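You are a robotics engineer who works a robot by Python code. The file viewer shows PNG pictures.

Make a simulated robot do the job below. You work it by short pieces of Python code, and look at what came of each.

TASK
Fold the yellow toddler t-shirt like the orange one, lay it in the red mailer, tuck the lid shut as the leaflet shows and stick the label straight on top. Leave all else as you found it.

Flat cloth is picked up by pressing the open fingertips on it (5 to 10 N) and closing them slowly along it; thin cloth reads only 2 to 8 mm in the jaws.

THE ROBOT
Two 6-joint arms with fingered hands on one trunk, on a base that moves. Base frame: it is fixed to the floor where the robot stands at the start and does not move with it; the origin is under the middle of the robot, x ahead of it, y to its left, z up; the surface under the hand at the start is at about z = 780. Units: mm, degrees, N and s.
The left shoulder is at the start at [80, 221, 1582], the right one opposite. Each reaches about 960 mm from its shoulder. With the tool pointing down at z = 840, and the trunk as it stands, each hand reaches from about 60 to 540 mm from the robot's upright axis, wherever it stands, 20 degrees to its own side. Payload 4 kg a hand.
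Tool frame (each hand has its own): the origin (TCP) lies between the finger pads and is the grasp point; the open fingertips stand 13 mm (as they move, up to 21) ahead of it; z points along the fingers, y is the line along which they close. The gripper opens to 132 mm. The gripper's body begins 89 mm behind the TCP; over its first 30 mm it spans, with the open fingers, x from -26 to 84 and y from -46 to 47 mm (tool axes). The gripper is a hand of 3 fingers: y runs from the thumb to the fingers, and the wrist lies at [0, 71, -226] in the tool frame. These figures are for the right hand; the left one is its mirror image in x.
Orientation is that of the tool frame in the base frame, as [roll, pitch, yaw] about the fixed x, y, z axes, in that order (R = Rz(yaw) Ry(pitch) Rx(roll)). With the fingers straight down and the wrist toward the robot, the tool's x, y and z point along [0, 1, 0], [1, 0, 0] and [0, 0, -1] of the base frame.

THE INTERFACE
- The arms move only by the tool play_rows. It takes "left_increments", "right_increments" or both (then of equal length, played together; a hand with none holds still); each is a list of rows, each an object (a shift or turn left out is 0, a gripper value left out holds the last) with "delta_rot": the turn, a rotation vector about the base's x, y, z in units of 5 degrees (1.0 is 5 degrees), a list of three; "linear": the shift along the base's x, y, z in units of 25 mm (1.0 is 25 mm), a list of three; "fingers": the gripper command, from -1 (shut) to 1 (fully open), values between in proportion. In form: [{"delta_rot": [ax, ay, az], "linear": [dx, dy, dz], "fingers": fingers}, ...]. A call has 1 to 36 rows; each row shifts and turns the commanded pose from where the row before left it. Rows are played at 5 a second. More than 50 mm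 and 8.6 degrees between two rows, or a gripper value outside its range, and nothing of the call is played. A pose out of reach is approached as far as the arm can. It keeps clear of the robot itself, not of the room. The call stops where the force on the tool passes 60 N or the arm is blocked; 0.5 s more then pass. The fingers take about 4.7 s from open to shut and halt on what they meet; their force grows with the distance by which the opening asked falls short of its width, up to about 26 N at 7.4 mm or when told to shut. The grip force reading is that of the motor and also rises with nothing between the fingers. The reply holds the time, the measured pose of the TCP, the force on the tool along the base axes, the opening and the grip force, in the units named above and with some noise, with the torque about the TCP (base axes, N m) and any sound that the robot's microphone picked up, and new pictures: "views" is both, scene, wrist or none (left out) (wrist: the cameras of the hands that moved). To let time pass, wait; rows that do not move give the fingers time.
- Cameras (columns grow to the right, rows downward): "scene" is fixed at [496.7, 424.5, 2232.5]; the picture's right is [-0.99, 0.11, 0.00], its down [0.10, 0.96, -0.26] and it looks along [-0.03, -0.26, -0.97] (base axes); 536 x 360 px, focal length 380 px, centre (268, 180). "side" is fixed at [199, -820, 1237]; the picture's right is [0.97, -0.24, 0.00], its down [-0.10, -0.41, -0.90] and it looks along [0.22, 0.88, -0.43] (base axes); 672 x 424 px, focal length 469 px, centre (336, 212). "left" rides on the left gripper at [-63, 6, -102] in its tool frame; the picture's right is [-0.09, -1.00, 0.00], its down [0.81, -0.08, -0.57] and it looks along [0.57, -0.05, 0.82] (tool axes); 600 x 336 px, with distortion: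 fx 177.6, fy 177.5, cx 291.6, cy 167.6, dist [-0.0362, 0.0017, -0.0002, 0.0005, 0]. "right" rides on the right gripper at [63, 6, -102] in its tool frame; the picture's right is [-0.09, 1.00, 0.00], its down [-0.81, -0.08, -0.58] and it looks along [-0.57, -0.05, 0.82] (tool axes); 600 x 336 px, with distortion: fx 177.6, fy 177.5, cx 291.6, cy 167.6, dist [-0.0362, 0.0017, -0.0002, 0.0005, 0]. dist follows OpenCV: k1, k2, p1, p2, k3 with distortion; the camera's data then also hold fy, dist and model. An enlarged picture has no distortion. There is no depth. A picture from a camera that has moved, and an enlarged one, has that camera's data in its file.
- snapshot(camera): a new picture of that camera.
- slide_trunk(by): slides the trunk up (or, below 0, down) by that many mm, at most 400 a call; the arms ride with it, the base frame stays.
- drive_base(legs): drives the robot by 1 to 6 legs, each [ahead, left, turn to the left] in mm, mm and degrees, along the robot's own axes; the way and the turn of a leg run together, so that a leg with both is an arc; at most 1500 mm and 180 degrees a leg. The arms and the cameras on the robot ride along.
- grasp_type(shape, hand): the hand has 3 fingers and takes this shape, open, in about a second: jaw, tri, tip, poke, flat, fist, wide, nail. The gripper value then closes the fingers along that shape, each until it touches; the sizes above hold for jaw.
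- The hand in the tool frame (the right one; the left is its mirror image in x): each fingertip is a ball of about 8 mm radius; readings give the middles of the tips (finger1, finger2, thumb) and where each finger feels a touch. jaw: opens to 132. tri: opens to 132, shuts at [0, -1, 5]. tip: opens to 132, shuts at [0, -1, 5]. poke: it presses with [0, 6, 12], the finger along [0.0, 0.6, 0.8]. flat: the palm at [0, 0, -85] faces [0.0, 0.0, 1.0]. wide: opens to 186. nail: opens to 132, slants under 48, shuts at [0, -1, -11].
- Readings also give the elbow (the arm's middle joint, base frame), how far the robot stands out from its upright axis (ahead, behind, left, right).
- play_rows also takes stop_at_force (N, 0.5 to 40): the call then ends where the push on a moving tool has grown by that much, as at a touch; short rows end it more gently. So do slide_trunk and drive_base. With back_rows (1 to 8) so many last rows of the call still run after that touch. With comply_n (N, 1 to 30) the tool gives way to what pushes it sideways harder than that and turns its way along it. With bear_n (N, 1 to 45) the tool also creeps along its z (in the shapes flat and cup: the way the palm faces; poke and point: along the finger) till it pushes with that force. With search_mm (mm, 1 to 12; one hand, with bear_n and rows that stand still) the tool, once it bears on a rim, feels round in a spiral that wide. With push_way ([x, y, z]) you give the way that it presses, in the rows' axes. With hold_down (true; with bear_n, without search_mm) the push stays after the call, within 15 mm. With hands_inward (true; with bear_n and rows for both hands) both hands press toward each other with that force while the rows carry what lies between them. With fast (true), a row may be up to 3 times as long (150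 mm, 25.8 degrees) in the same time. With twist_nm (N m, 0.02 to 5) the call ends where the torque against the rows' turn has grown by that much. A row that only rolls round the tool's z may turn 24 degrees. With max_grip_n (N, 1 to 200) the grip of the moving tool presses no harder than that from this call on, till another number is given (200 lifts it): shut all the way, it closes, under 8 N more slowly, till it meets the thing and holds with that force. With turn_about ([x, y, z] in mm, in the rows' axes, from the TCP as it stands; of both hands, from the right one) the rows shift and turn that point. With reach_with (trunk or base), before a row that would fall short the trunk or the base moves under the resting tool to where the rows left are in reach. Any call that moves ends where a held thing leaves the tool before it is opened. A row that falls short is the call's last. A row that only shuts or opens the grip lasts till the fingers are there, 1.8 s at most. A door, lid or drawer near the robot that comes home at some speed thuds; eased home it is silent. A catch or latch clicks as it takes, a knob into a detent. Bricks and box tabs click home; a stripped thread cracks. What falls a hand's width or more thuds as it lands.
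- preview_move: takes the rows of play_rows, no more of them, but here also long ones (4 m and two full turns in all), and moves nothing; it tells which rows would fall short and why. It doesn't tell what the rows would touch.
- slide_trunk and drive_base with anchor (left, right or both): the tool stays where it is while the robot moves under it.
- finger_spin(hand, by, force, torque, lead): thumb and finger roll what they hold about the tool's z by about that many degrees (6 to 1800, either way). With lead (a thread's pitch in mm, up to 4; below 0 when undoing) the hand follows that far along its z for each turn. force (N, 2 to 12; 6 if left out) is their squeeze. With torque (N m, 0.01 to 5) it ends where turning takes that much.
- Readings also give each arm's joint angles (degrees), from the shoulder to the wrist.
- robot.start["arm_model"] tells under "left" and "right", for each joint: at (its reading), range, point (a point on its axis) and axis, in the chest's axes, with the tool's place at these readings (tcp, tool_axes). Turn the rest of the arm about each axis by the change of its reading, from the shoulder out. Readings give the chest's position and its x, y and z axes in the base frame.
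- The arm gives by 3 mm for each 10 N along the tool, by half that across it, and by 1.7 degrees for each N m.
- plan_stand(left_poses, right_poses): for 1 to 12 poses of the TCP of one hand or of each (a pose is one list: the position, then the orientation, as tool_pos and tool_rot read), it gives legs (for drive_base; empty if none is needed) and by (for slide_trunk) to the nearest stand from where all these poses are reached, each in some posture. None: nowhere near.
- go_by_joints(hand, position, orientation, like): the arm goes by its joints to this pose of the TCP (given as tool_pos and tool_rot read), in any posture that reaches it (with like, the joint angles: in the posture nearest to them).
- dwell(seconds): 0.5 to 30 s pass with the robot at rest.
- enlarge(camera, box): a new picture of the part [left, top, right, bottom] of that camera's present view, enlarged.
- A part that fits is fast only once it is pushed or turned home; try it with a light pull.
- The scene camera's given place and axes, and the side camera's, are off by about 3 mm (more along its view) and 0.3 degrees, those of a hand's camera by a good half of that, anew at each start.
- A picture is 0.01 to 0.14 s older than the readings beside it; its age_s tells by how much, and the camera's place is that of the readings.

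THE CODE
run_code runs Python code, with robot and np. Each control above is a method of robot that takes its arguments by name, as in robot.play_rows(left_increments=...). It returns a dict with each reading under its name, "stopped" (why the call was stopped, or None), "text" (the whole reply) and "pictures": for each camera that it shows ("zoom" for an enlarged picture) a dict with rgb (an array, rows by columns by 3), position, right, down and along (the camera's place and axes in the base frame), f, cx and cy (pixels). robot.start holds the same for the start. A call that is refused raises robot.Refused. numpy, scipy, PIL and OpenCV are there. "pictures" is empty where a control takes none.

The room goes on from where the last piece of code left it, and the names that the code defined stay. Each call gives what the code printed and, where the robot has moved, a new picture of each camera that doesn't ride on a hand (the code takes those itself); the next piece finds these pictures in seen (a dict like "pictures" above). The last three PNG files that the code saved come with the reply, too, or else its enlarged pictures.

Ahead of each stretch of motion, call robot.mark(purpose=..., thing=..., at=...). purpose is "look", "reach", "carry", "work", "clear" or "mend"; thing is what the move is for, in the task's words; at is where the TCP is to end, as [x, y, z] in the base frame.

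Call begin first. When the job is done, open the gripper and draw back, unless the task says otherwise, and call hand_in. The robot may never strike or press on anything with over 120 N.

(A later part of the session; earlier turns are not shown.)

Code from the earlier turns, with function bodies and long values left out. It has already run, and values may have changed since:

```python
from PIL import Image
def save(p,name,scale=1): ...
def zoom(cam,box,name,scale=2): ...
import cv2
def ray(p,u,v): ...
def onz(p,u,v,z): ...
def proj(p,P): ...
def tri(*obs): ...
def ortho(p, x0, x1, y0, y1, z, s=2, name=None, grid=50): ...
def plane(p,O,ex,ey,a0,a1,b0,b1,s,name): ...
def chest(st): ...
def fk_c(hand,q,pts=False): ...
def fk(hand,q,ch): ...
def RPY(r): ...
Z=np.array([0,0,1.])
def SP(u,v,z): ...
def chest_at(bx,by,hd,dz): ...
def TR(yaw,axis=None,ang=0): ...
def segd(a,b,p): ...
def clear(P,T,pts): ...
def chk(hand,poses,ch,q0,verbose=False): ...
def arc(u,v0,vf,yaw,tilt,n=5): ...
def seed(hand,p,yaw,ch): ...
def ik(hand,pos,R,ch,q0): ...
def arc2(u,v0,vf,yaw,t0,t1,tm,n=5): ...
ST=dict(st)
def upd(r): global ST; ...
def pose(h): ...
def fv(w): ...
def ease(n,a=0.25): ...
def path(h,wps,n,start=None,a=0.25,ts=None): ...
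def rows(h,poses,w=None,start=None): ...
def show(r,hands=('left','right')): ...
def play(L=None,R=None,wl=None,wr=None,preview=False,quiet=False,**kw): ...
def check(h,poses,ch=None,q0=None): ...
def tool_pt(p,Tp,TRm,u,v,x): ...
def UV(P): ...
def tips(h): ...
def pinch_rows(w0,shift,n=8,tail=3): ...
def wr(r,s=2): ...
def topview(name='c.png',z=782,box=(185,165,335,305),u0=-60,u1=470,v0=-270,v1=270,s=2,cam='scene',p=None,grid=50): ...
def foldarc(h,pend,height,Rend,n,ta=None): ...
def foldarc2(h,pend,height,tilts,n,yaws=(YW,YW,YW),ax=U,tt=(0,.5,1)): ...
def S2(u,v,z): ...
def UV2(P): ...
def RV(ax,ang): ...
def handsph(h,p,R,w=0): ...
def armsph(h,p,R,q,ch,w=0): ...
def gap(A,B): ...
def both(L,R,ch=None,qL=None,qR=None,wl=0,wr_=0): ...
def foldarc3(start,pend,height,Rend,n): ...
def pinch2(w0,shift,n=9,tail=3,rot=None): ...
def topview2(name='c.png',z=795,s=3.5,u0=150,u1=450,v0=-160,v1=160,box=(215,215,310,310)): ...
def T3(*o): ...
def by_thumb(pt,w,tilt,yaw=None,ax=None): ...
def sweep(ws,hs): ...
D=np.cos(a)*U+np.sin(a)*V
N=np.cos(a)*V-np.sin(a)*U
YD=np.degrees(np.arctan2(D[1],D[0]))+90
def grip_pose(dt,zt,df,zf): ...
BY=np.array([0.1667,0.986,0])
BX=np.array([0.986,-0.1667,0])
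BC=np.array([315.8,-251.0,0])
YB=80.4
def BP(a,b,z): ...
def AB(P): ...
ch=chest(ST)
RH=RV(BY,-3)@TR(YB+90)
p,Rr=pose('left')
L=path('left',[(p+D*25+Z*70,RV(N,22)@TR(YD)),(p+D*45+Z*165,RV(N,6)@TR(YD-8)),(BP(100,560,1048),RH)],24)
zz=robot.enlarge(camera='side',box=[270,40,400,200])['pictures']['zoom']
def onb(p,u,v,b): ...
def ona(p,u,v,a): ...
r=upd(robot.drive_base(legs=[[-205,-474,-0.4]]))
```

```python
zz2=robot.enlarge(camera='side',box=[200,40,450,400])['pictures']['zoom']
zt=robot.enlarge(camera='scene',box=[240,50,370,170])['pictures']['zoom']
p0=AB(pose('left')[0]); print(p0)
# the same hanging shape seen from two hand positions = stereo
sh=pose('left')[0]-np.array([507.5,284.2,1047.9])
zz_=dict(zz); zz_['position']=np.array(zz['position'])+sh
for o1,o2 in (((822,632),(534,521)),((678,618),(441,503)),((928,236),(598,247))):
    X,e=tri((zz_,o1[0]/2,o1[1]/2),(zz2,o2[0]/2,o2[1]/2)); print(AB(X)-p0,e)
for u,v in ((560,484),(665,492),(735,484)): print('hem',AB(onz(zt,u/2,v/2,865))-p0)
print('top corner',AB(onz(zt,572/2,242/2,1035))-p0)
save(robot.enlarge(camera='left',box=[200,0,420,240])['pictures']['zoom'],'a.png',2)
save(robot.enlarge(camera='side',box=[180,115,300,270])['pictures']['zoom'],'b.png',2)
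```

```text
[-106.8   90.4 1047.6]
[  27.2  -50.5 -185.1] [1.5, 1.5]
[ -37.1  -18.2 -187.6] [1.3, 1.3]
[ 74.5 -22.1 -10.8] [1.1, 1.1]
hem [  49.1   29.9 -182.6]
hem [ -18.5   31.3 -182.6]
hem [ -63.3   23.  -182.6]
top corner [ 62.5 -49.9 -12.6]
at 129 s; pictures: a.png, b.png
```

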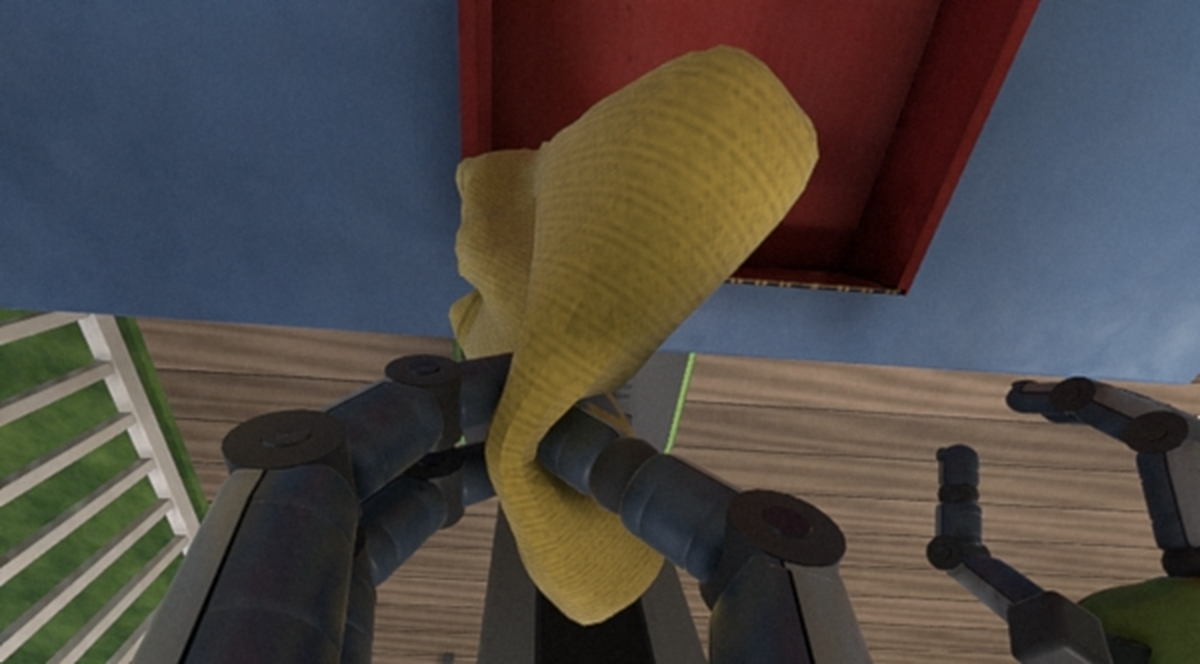

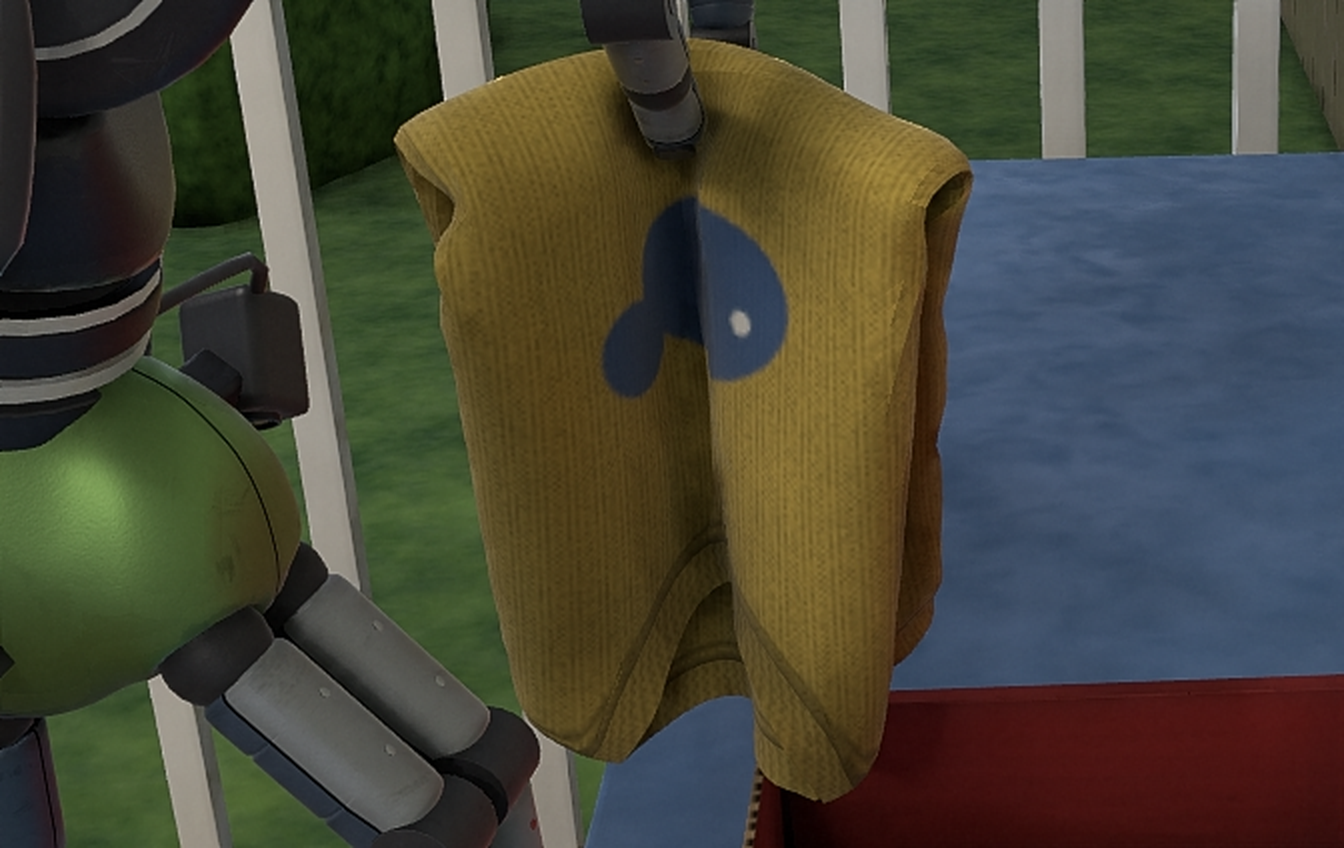

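```python
print('cam end',AB(onz(zt,567/2,215/2,1160))-p0)
RH=RV(BY,-5)@TR(YB+90)
L=path('left',[(BP(-20,30,1046),RH),(BP(-3,-40,1015),RH),(BP(-3,-95,988),RH),(BP(-3,-128,980),RH)],22)
both(L,[pose('right')]*22)
r=play(L,None,preview=True)
if 'fall short' not in r['text']:
    robot.mark(purpose='carry',thing='yellow t-shirt',at=[float(x) for x in L[-1][0]])
    r=play(L,None,views='wrist'); wr(r)
    save(robot.enlarge(camera='side',box=[220,130,450,400])['pictures']['zoom'],'b.png',2)
    save(robot.enlarge(camera='scene',box=[240,40,370,160])['pictures']['zoom'],'c.png',2)
```

```text
cam end [ 77.1   3.2 112.4]
left err 0.0 lidclear 57 min [-42. -22.   0.  88.  28. -89. 110.] max [-17.   7.   0. 127.  38. -65. 126.] maxstep 3.0
right err 0.0 lidclear 219 min [ -14.  -31.    0.  115.   11. -102.   24.] max [ -14.  -31.    0.  115.   11. -102.   24.] maxstep 0.0
gap (64, 3, 4) 21
every row is in reach
left fingertips at the last pose, as now bent (base frame): [[306.0, -369.0, 978.0], [282.0, -366.0, 976.0], [291.0, -381.0, 981.0]]
t 133.9 stopped: None
left [292.4, -376.9, 979.6] [-179.7, 5.2, 170.3] F [0.7, -0.2, 0.1] w 11.6 g 26.4
right [139.2, -381.7, 935.1] [160.3, -3.5, 69.0] F [-0.2, 1.2, -0.4] w 29.9 g 0.1
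  > left joints allow a turn about the tool's z of: [90.0, -30.0]
at 135 s; pictures: scene, side, a.png, b.png, c.png
```

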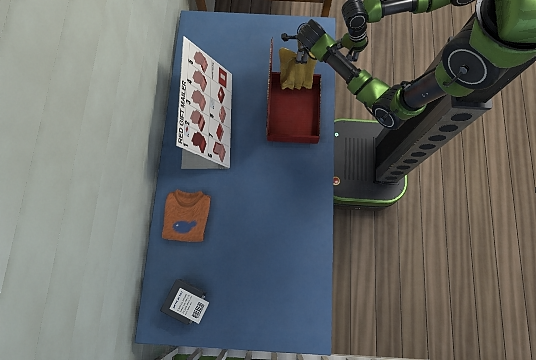

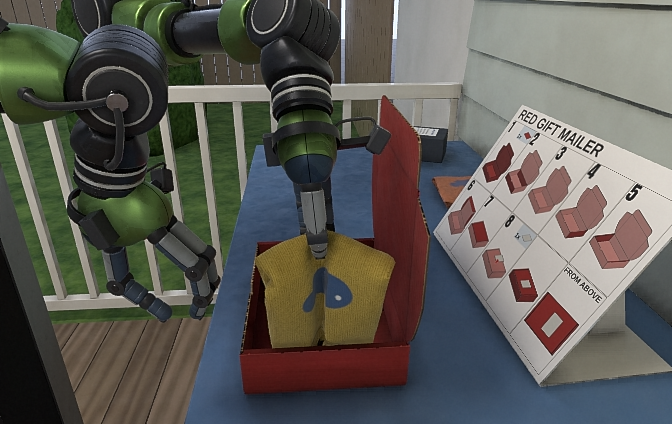

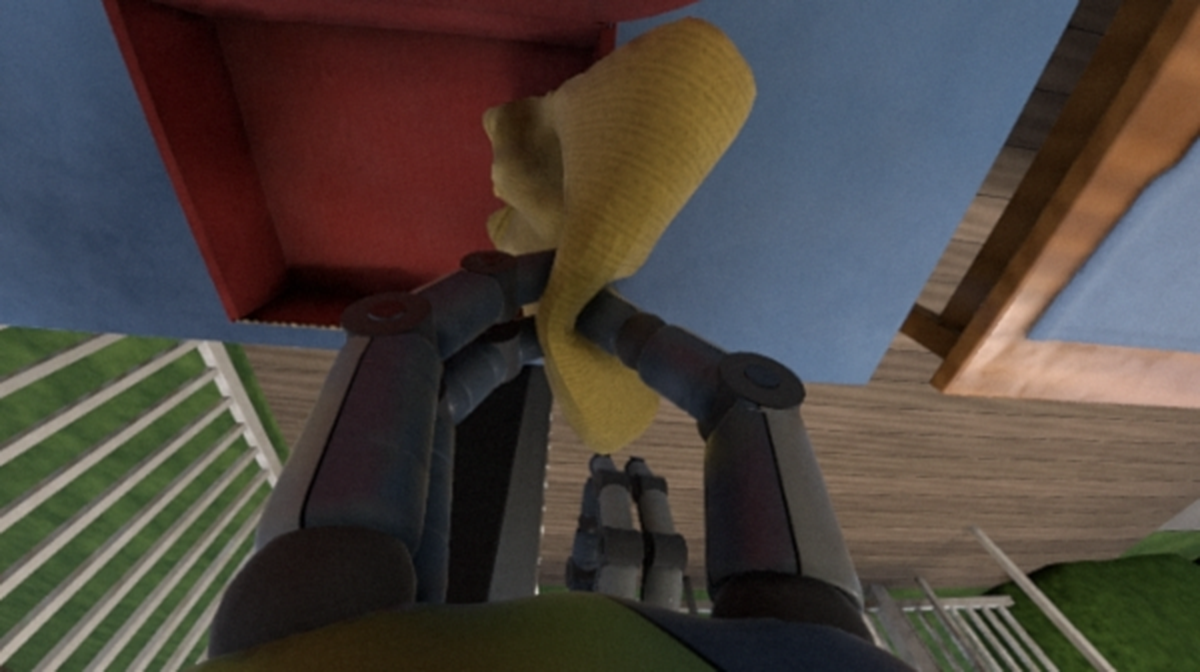

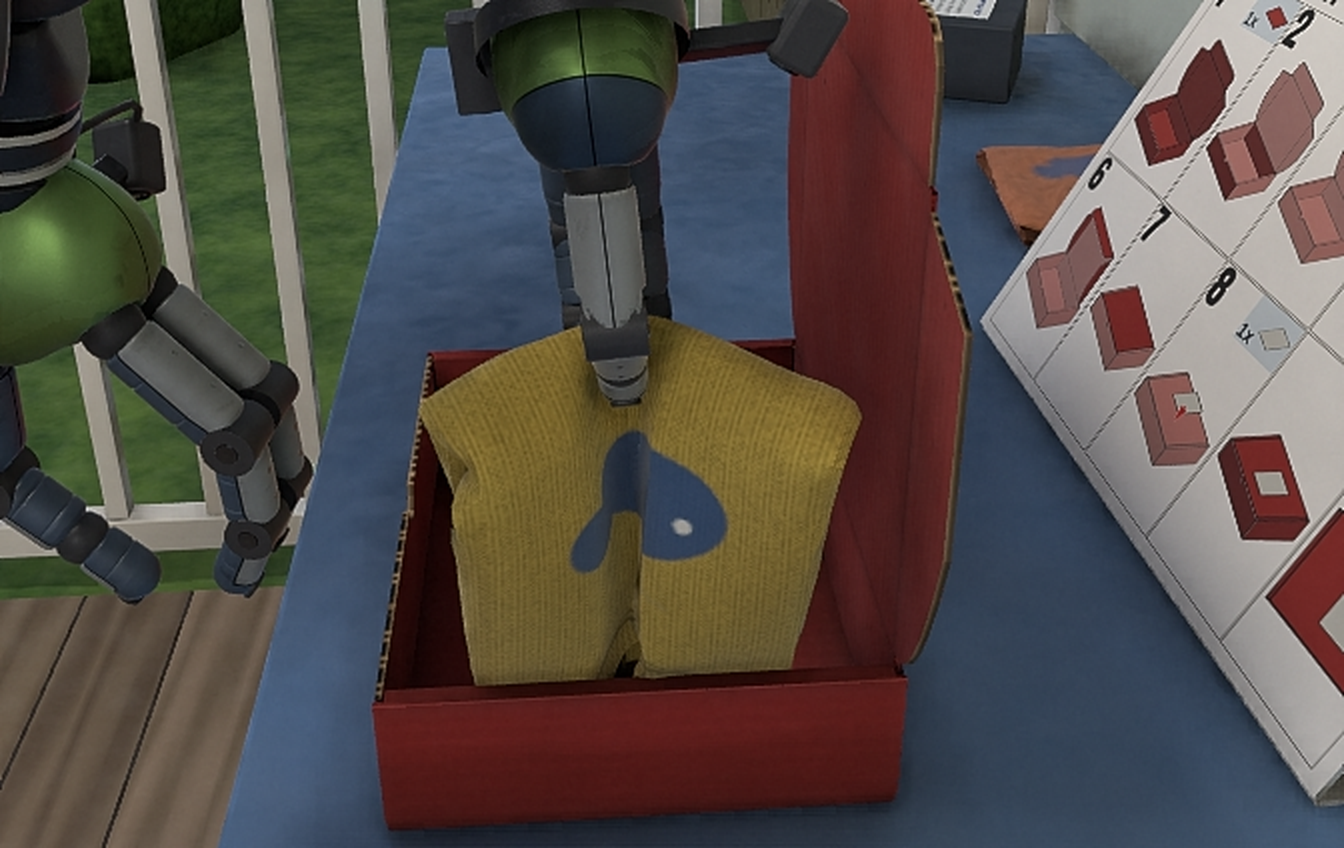

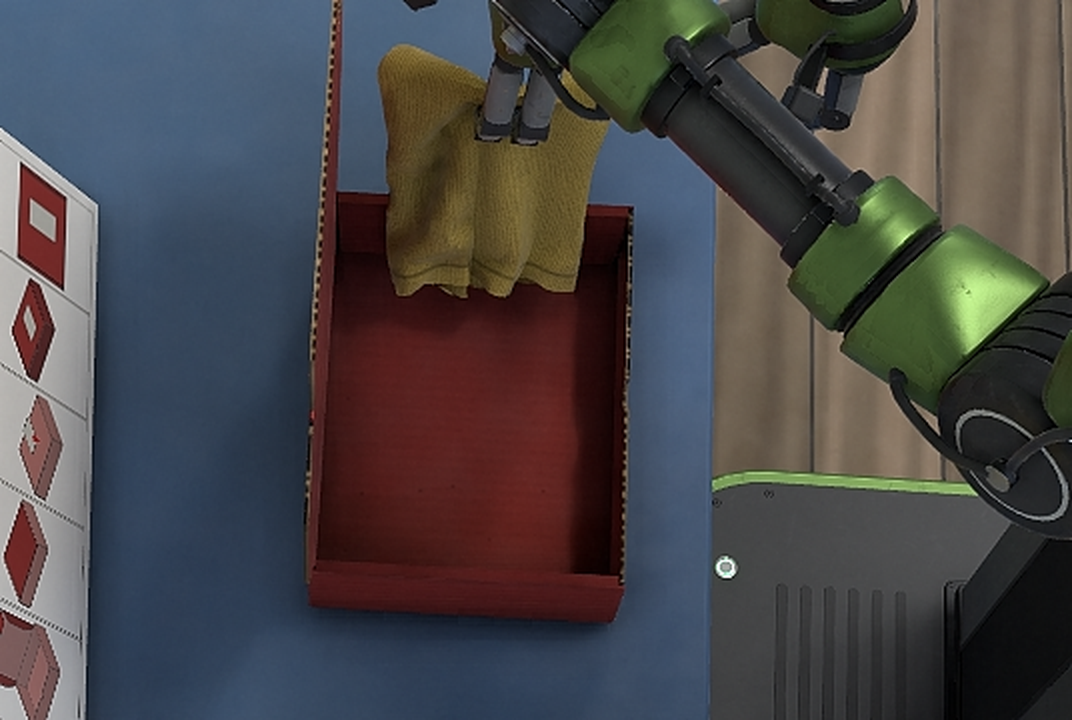

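```python
zt=robot.enlarge(camera='scene',box=[240,40,370,160])['pictures']['zoom']
print([AB(onz(zt,u/2,v/2,797)) for u,v in ((400,295),(500,296),(574,292))])
def RL_(t): return RV(BX,-t)@RV(BY,-4)@TR(YB+90)
L=path('left',[(BP(-2,-115,968),RL_(4)),(BP(-1,-58,954),RL_(14)),(BP(0,2,916),RL_(24)),(BP(0,44,874),RL_(30)),(BP(0,60,850),RL_(30))],24)
Q=both(L,[pose('right')]*24)
r=play(L,None,preview=True)
if 'fall short' not in r['text']:
    robot.mark(purpose='carry',thing='yellow t-shirt',at=[float(x) for x in L[-1][0]])
    r=play(L,None,views='wrist'); wr(r)
    save(robot.enlarge(camera='side',box=[220,170,450,400])['pictures']['zoom'],'b.png',2)
    save(robot.enlarge(camera='scene',box=[240,60,350,155])['pictures']['zoom'],'c.png',2)
```

```text
[array([ 53.8, -87.9, 797. ]), array([-15.9, -91.4, 797. ]), array([-67.2, -97.6, 797. ])]
left err 0.0 lidclear 53 min [-42.  -6.   0.  61.  29. -78.  60.] max [  1.   6.   0.  91.  74. -62. 125.] maxstep 4.0
right err 0.0 lidclear 218 min [ -14.  -31.    0.  115.   11. -102.   24.] max [ -14.  -31.    0.  115.   11. -102.   24.] maxstep 0.0
gap (66, 3, 4) 0
every row is in reach
left fingertips at the last pose, as now bent (base frame): [[338.0, -186.0, 844.0], [315.0, -184.0, 843.0], [324.0, -195.0, 854.0]]
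t 142.9 stopped: None
left [324.9, -191.0, 850.6] [-150.3, 3.3, 172.5] F [0.1, 0.7, 1.9] w 11.4 g 26.1
right [139.2, -381.1, 935.2] [160.2, -3.5, 69.1] F [0.0, 0.8, -0.4] w 29.9 g 0.0
  > left joints allow a turn about the tool's z of: [260.0, -70.0]
at 143 s; pictures: scene, side, a.png, b.png, c.png
```

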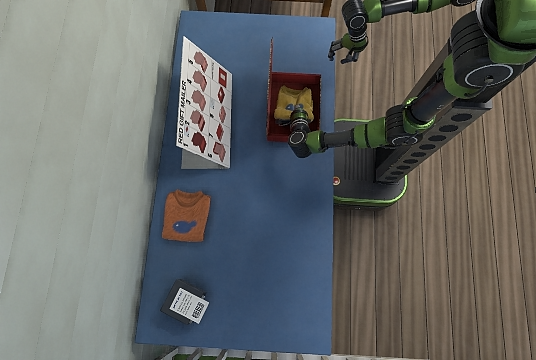

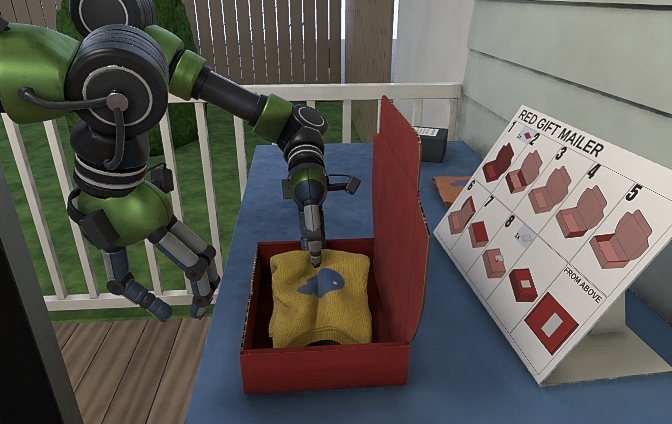

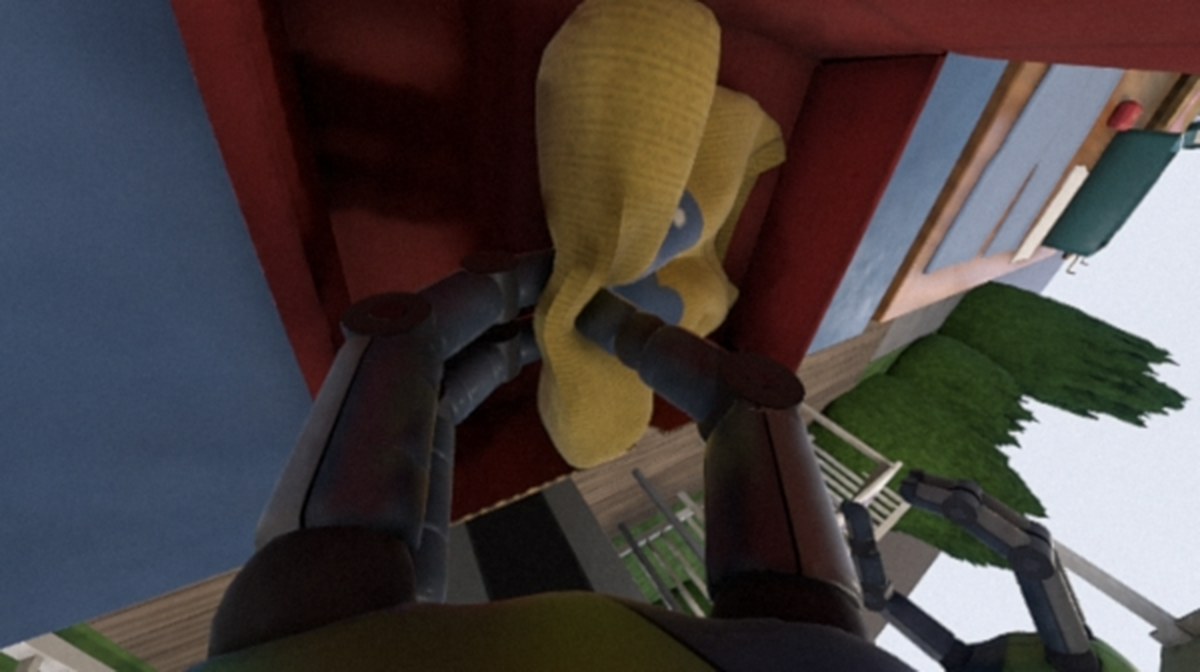

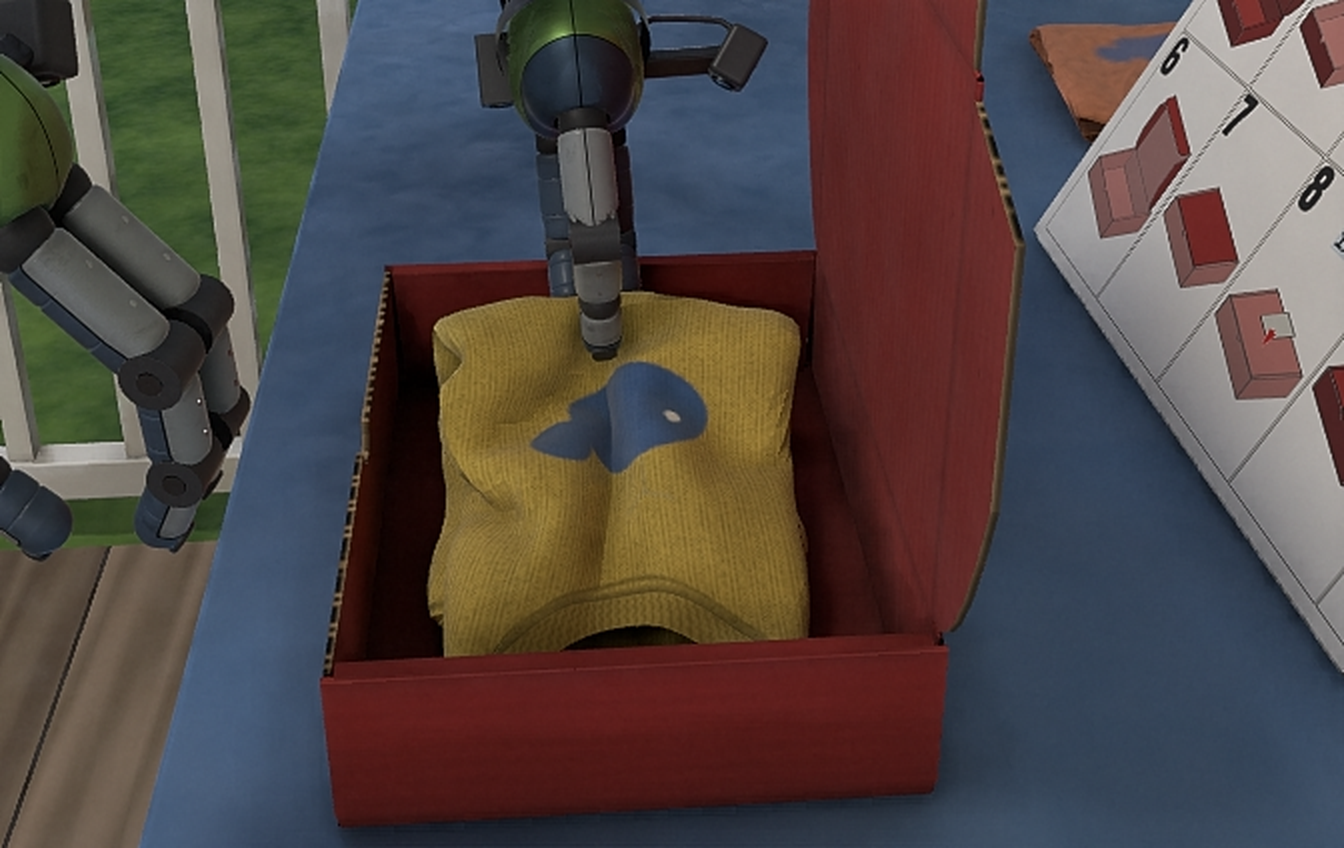

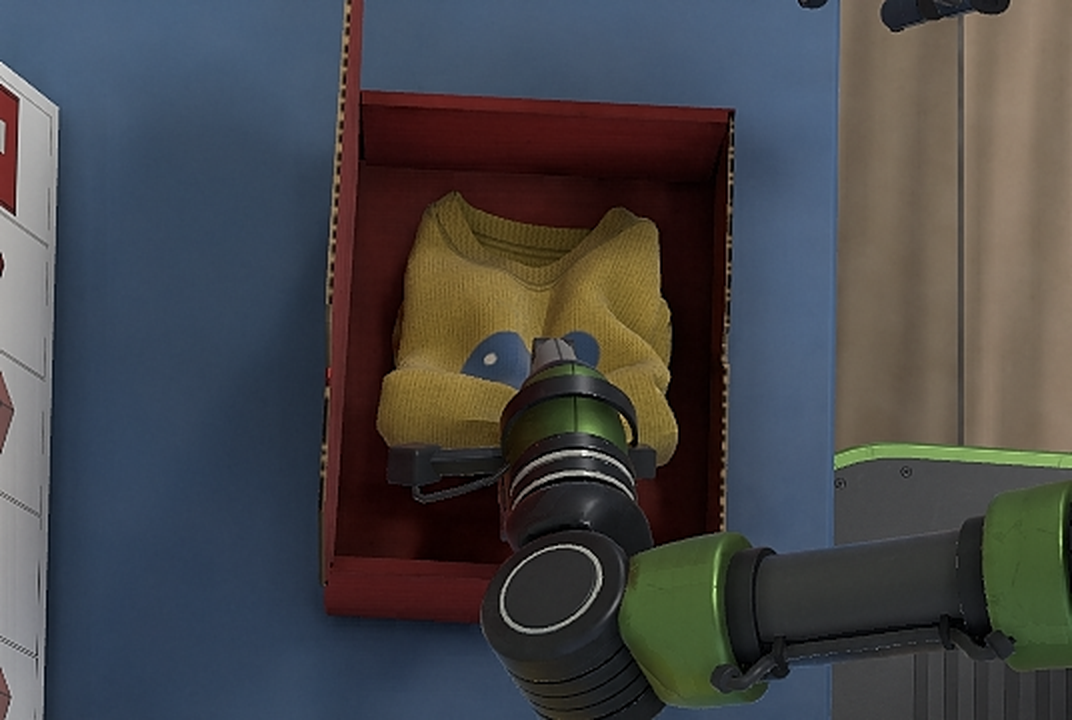

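```python
robot.mark(purpose='carry',thing='yellow t-shirt',at=[float(x) for x in BP(0,76,858)])
L=path('left',[(BP(0,76,858),RL_(40))],5)
L1=path('left',[(BP(0,78,864),RL_(40))],5,start=L[-1])
L2=path('left',[(BP(-5,118,890),RL_(38)),(BP(-20,160,935),RL_(30))],9,start=L1[-1])
both(L+L1+L2,[pose('right')]*19)
r=play(L+L1+L2,None,preview=True)
if 'fall short' not in r['text']:
    play(L,None,quiet=True)
    robot.mark(purpose='clear',thing='yellow t-shirt',at=[float(x) for x in L2[-1][0]])
    r=play(L1+L2,None,34,views='wrist'); wr(r)
    save(robot.enlarge(camera='side',box=[220,200,450,400])['pictures']['zoom'],'b.png',2)
    def boxtop(name='c.png',z=805,s=3.2,cam='scene',box=(245,55,345,155),lim=(-140,140,-170,170)):
        p=robot.enlarge(camera=cam,box=list(box))['pictures']['zoom']; a0,a1,b0,b1=lim
        im=plane(p,BC+Z*z,-BY,BX,-b1,-b0,a0,a1,s,None); ov=im.copy()
        for g in range(-200,201,25):
            c=int(round((b1-g)*s)); cv2.line(ov,(c,0),(c,im.shape[0]),(255,255,255),1)
            c2=int(round((a1-g)*s)); cv2.line(ov,(0,c2),(im.shape[1],c2),(255,255,255),1)
            for I in (im,ov): cv2.putText(I,str(g),(c+2,12),0,0.45,(255,255,255),1); cv2.putText(I,str(g),(2,c2-2),0,0.45,(255,255,255),1)
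        Image.fromarray(cv2.addWeighted(im,.8,ov,.2,0)).save(name); return p
    boxtop()
```

```text
left err 0.0 lidclear 53 min [   2.   -7.    0.   51.   67. -100.   52.] max [ 20.   4.   0.  85.  79. -79.  69.] maxstep 5.0
right err 0.0 lidclear 219 min [ -14.  -31.    0.  115.   11. -102.   24.] max [ -14.  -31.    0.  115.   11. -102.   24.] maxstep 0.0
gap (216, 0, 1) 0
every row is in reach
left fingertips at the last pose, as now bent (base frame): [[336.0, -85.0, 928.0], [313.0, -83.0, 927.0], [323.0, -93.0, 938.0]]
t 148.0 stopped: None
left [322.6, -89.9, 935.2] [-150.0, 3.3, 172.4] F [0.7, 0.9, 1.0] w 34.9 g 0.0
right [139.1, -380.9, 935.3] [160.2, -3.4, 69.0] F [-0.1, 1.0, -0.5] w 29.9 g 0.0
  > left joints allow a turn about the tool's z of: [30.0, -90.0]
at 148 s; pictures: scene, side, a.png, b.png, c.png
```

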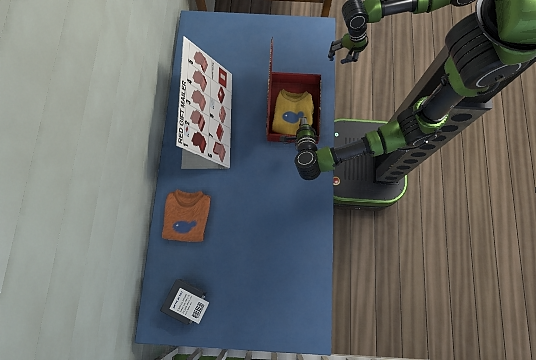

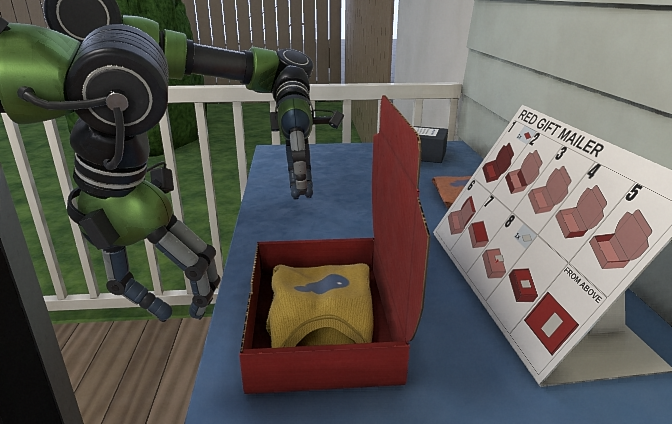

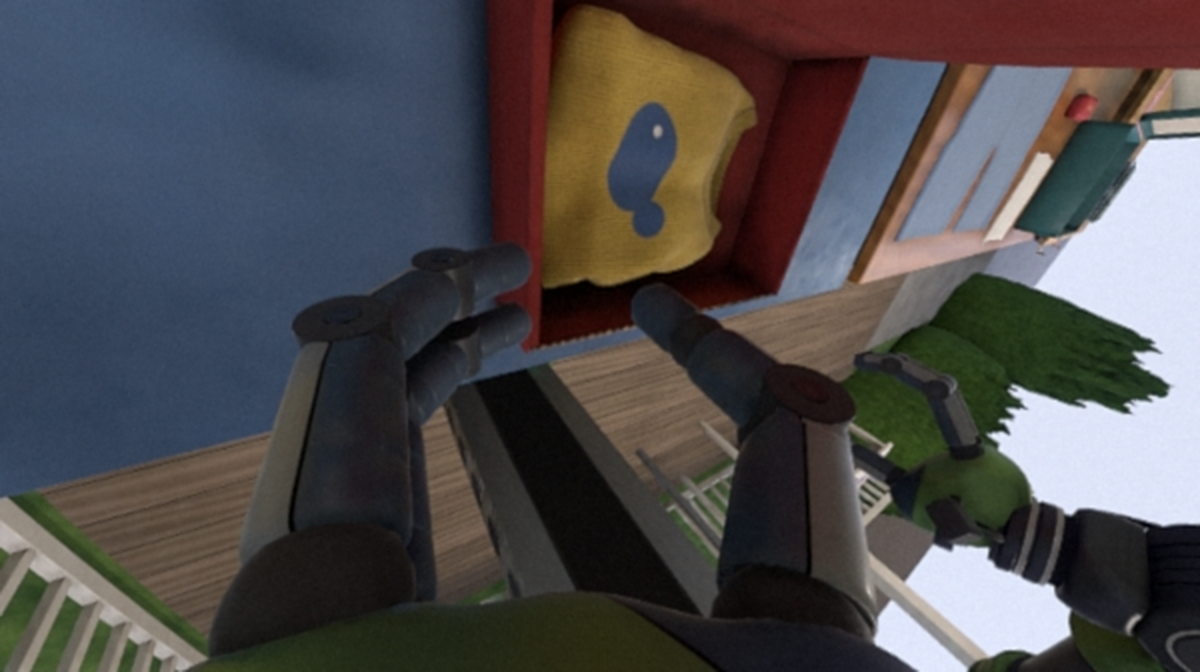

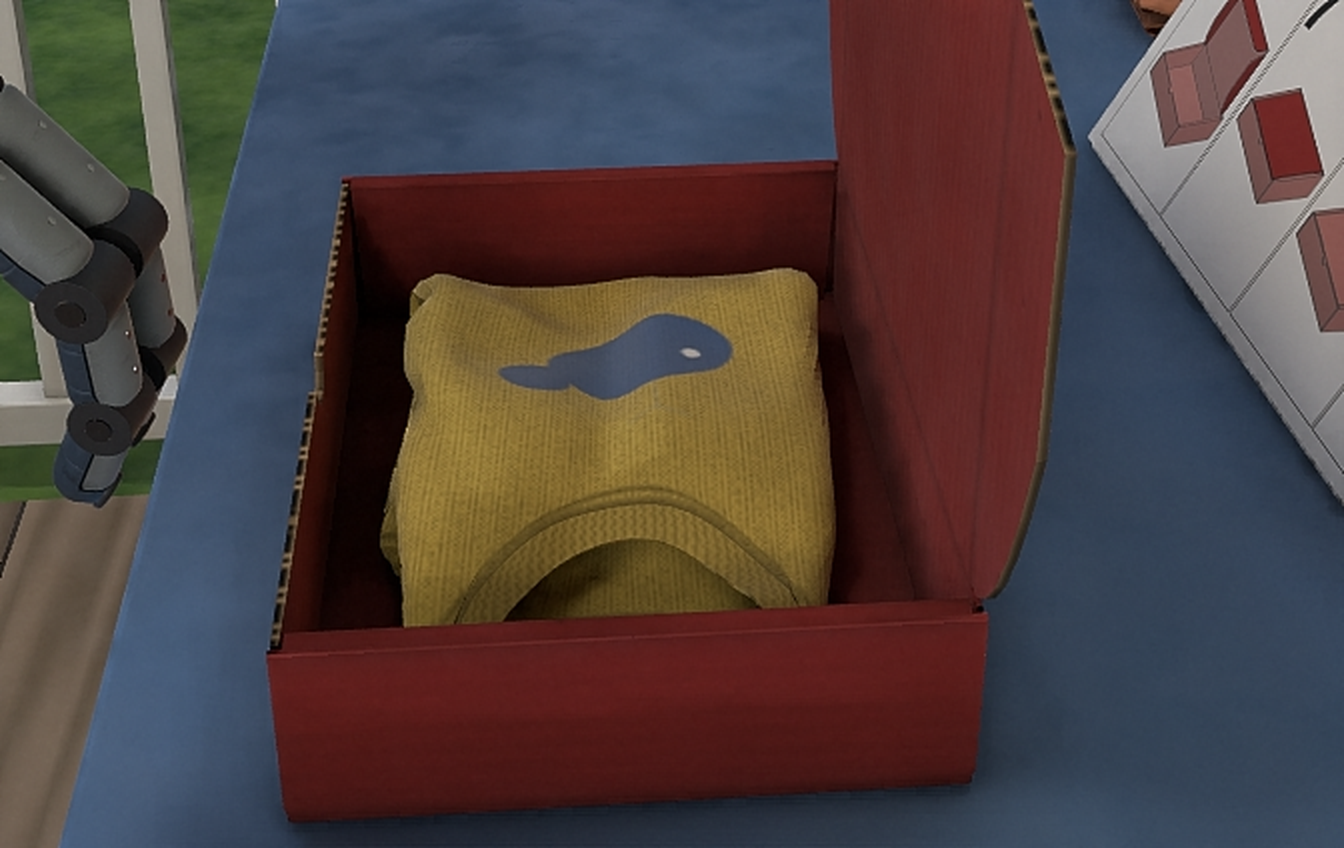

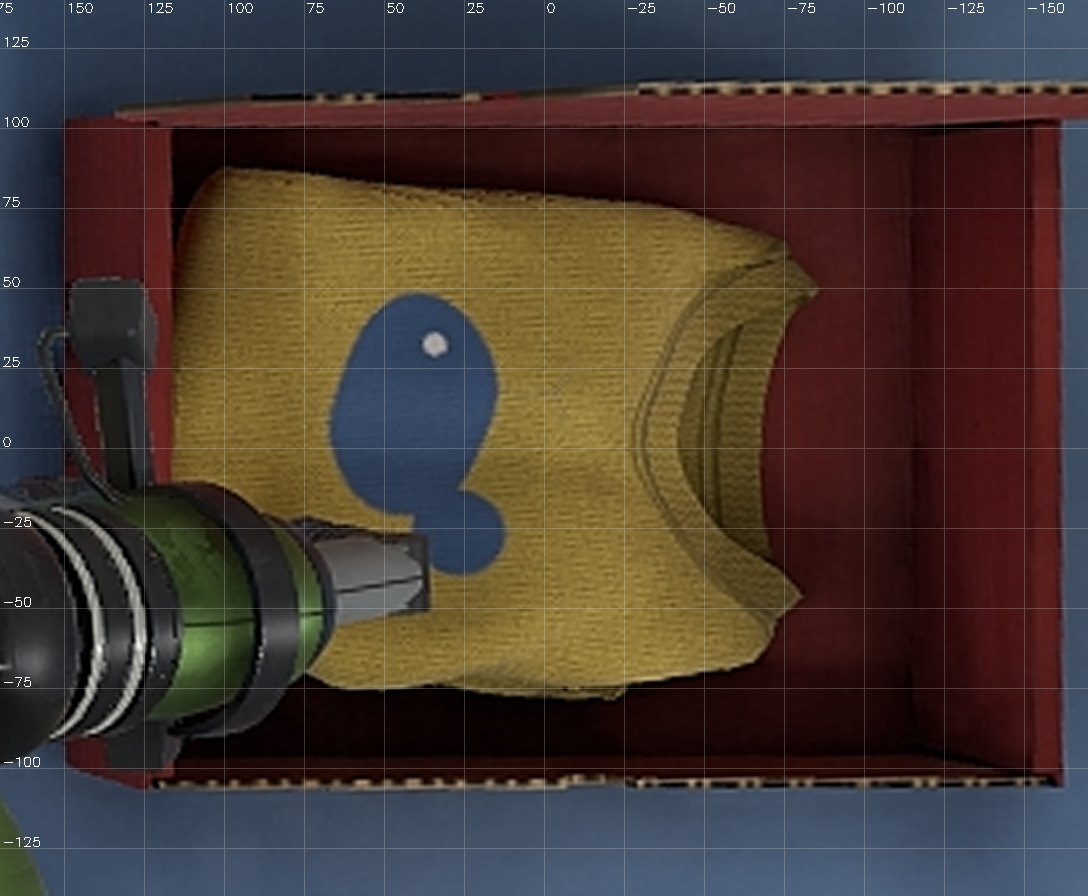

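```python
z1=robot.enlarge(camera='side',box=[255,290,325,355])['pictures']['zoom']; save(z1,'a.png',2)
z2=robot.enlarge(camera='left',box=[260,0,400,160])['pictures']['zoom']; save(z2,'b.png',2.5)
z3_=robot.enlarge(camera='side',box=[320,290,390,355])['pictures']['zoom']; save(z3_,'c.png',2)
```

```text
at 148 s; pictures: a.png, b.png, c.png
```

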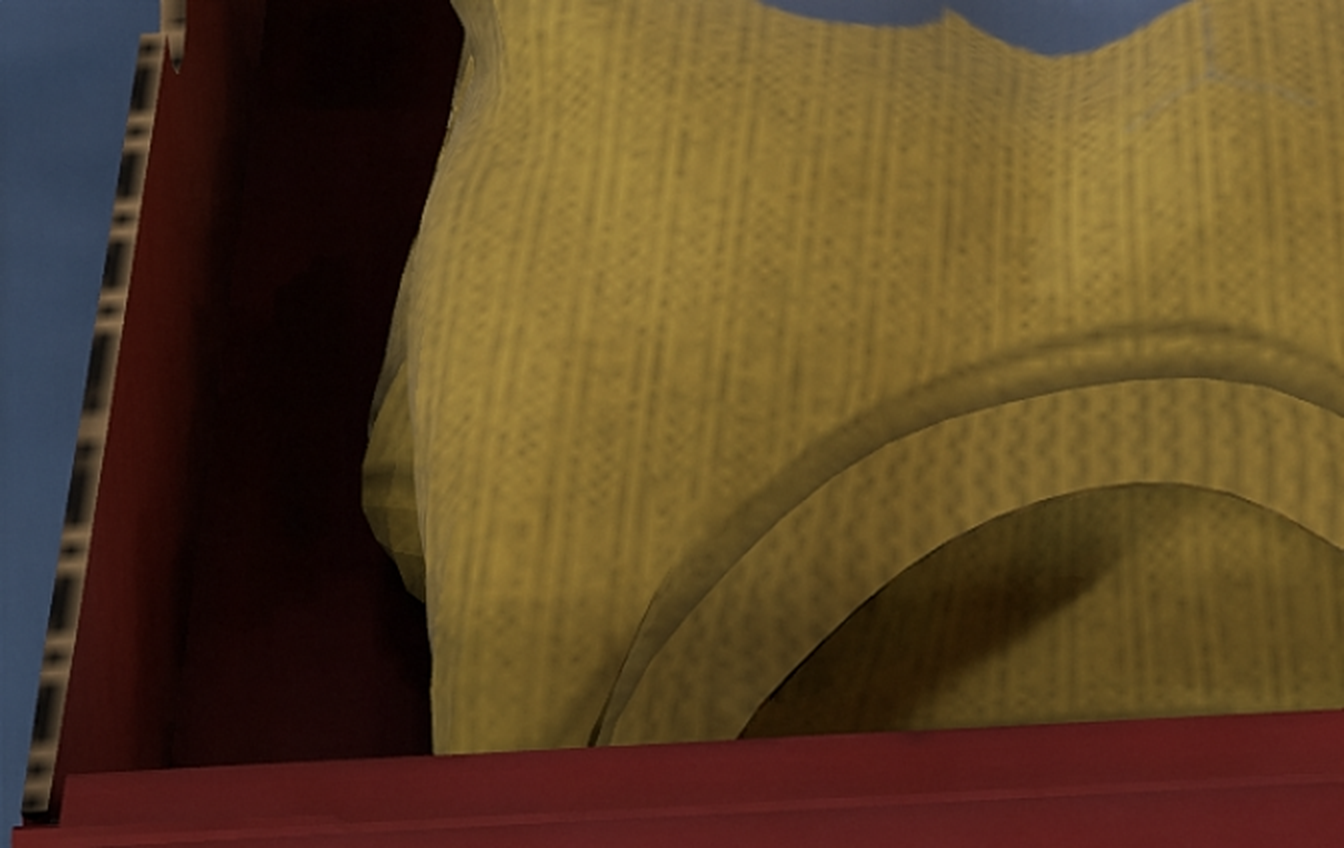

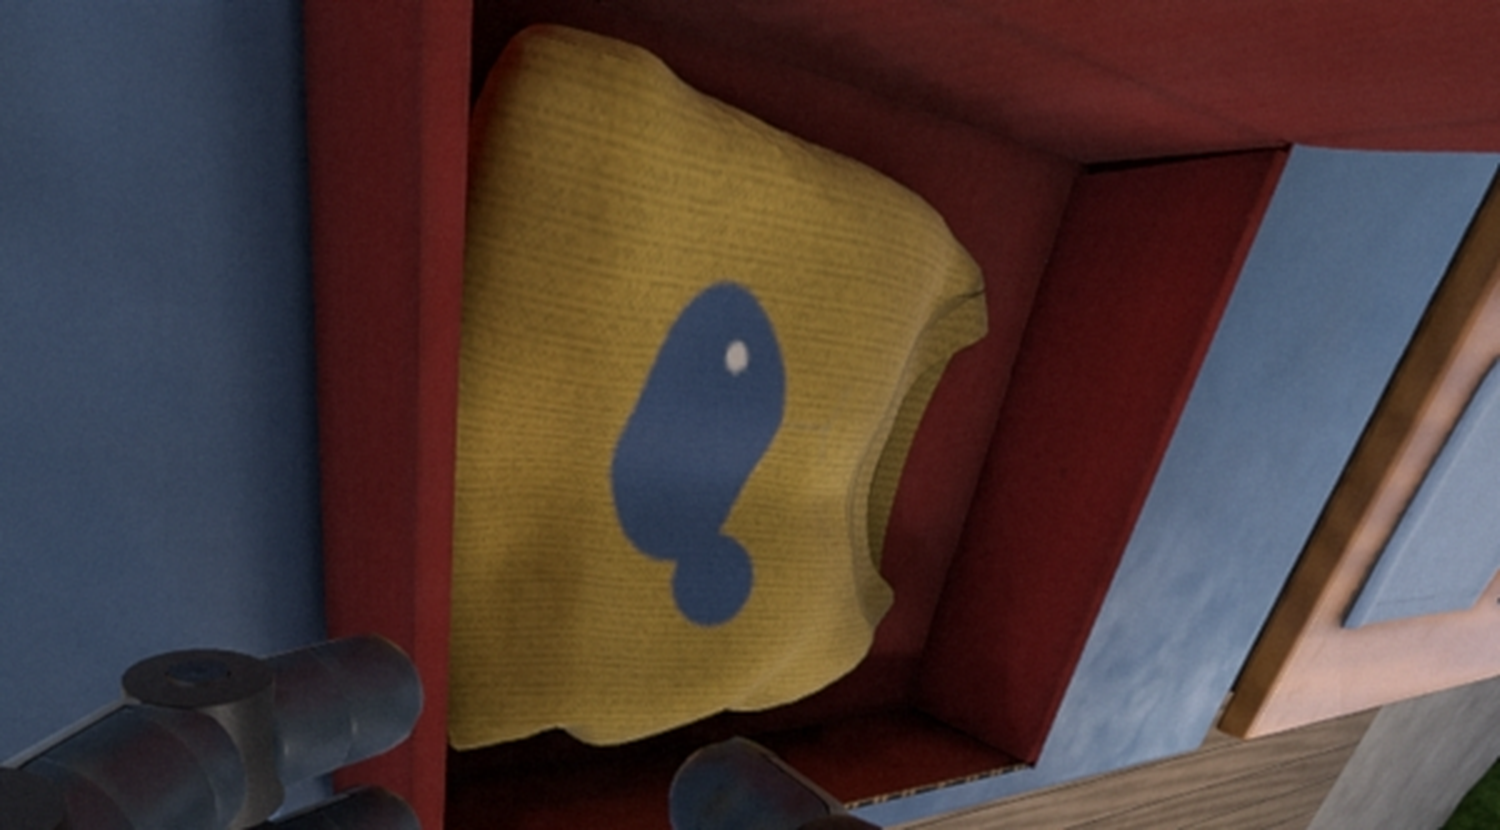

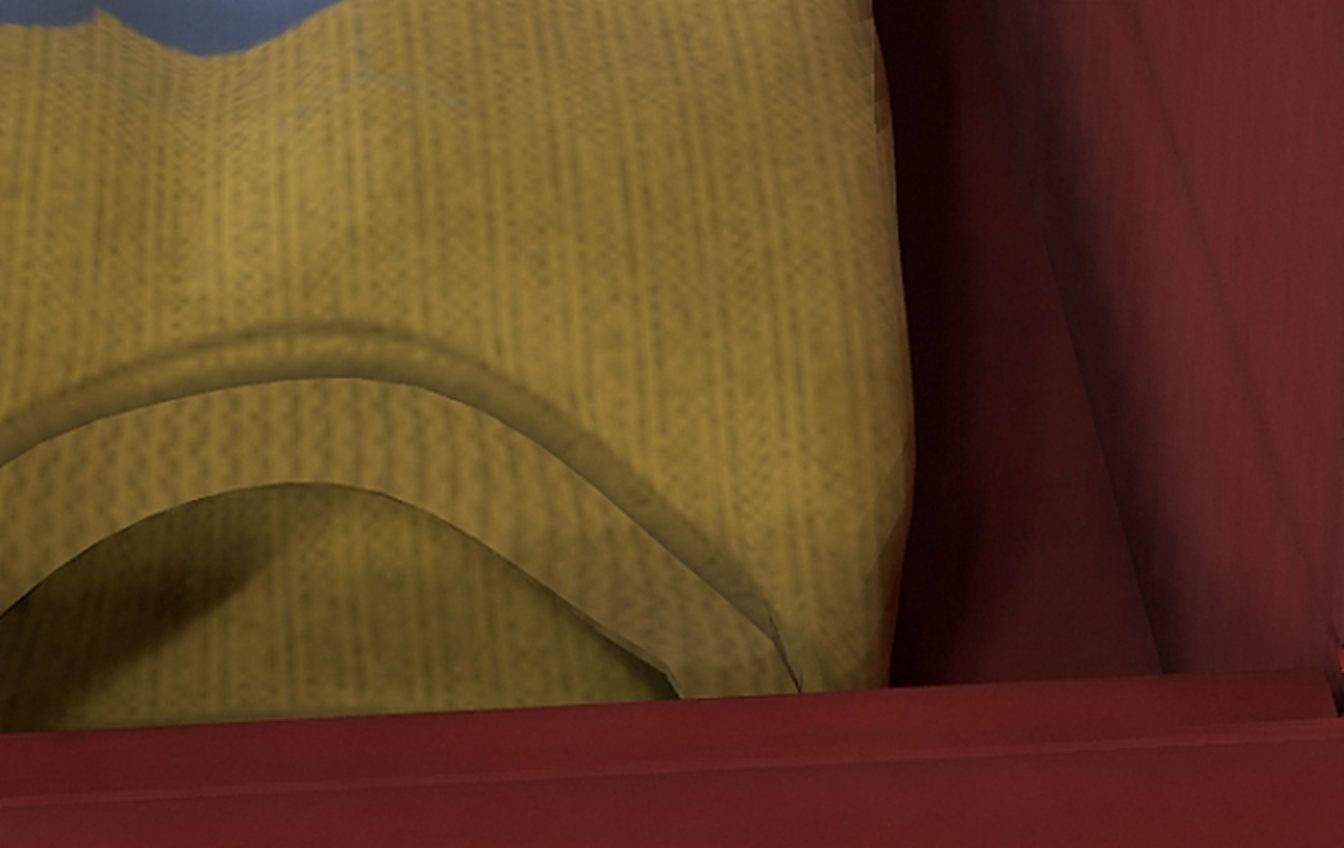

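```python
zt=robot.enlarge(camera='scene',box=[265,80,325,140])['pictures']['zoom']; save(zt,'a.png',2.5)
def TB(*o):
    X,e=tri(*[(p,u/s,v/s) for p,u,v,s in o]); return AB(X),e
def tb(b,a): return proj(zt,BP(a,b,805))[0]
zsd=robot.enlarge(camera='side',box=[220,200,450,400])['pictures']['zoom']
print('eye',TB((zt,*tb(34,32.5),1),(zsd,691,353,2),(z2,737,357,2.5)))
print('neck',TB((zt,*tb(-42,3),1),(zsd,635,539,2)))
print('neck seam',TB((zt,*tb(-28,3),1),(zsd,642,487,2)))
print('far tip',TB((zt,*tb(-85.5,49),1),(z2,987,334,2.5)))
print('near tip',TB((zt,*tb(-80.5,-46),1),(z2,893,597,2.5)))
print('bulge',TB((zt,*tb(-20,-78),1),(zsd,382,543,2)))
zl1=robot.enlarge(camera='side',box=[385,150,445,260])['pictures']['zoom']; save(zl1,'b.png',2)
zl2=robot.enlarge(camera='side',box=[355,90,425,190])['pictures']['zoom']; save(zl2,'c.png',2)
```

```text
eye (array([ 32.9,  40. , 817.9]), [0.2, 1.6, 1.7])
neck (array([  4.2, -44.3, 801. ]), [1.4, 1.4])
neck seam (array([  6.1, -26.4, 808.8]), [3.0, 3.0])
far tip (array([ 49.1, -92.4, 792.7]), [0.3, 0.3])
near tip (array([-45.5, -92.3, 785. ]), [2.2, 2.2])
bulge (array([-80.2, -27.4, 790.6]), [0.7, 0.7])
at 148 s; pictures: a.png, b.png, c.png
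```

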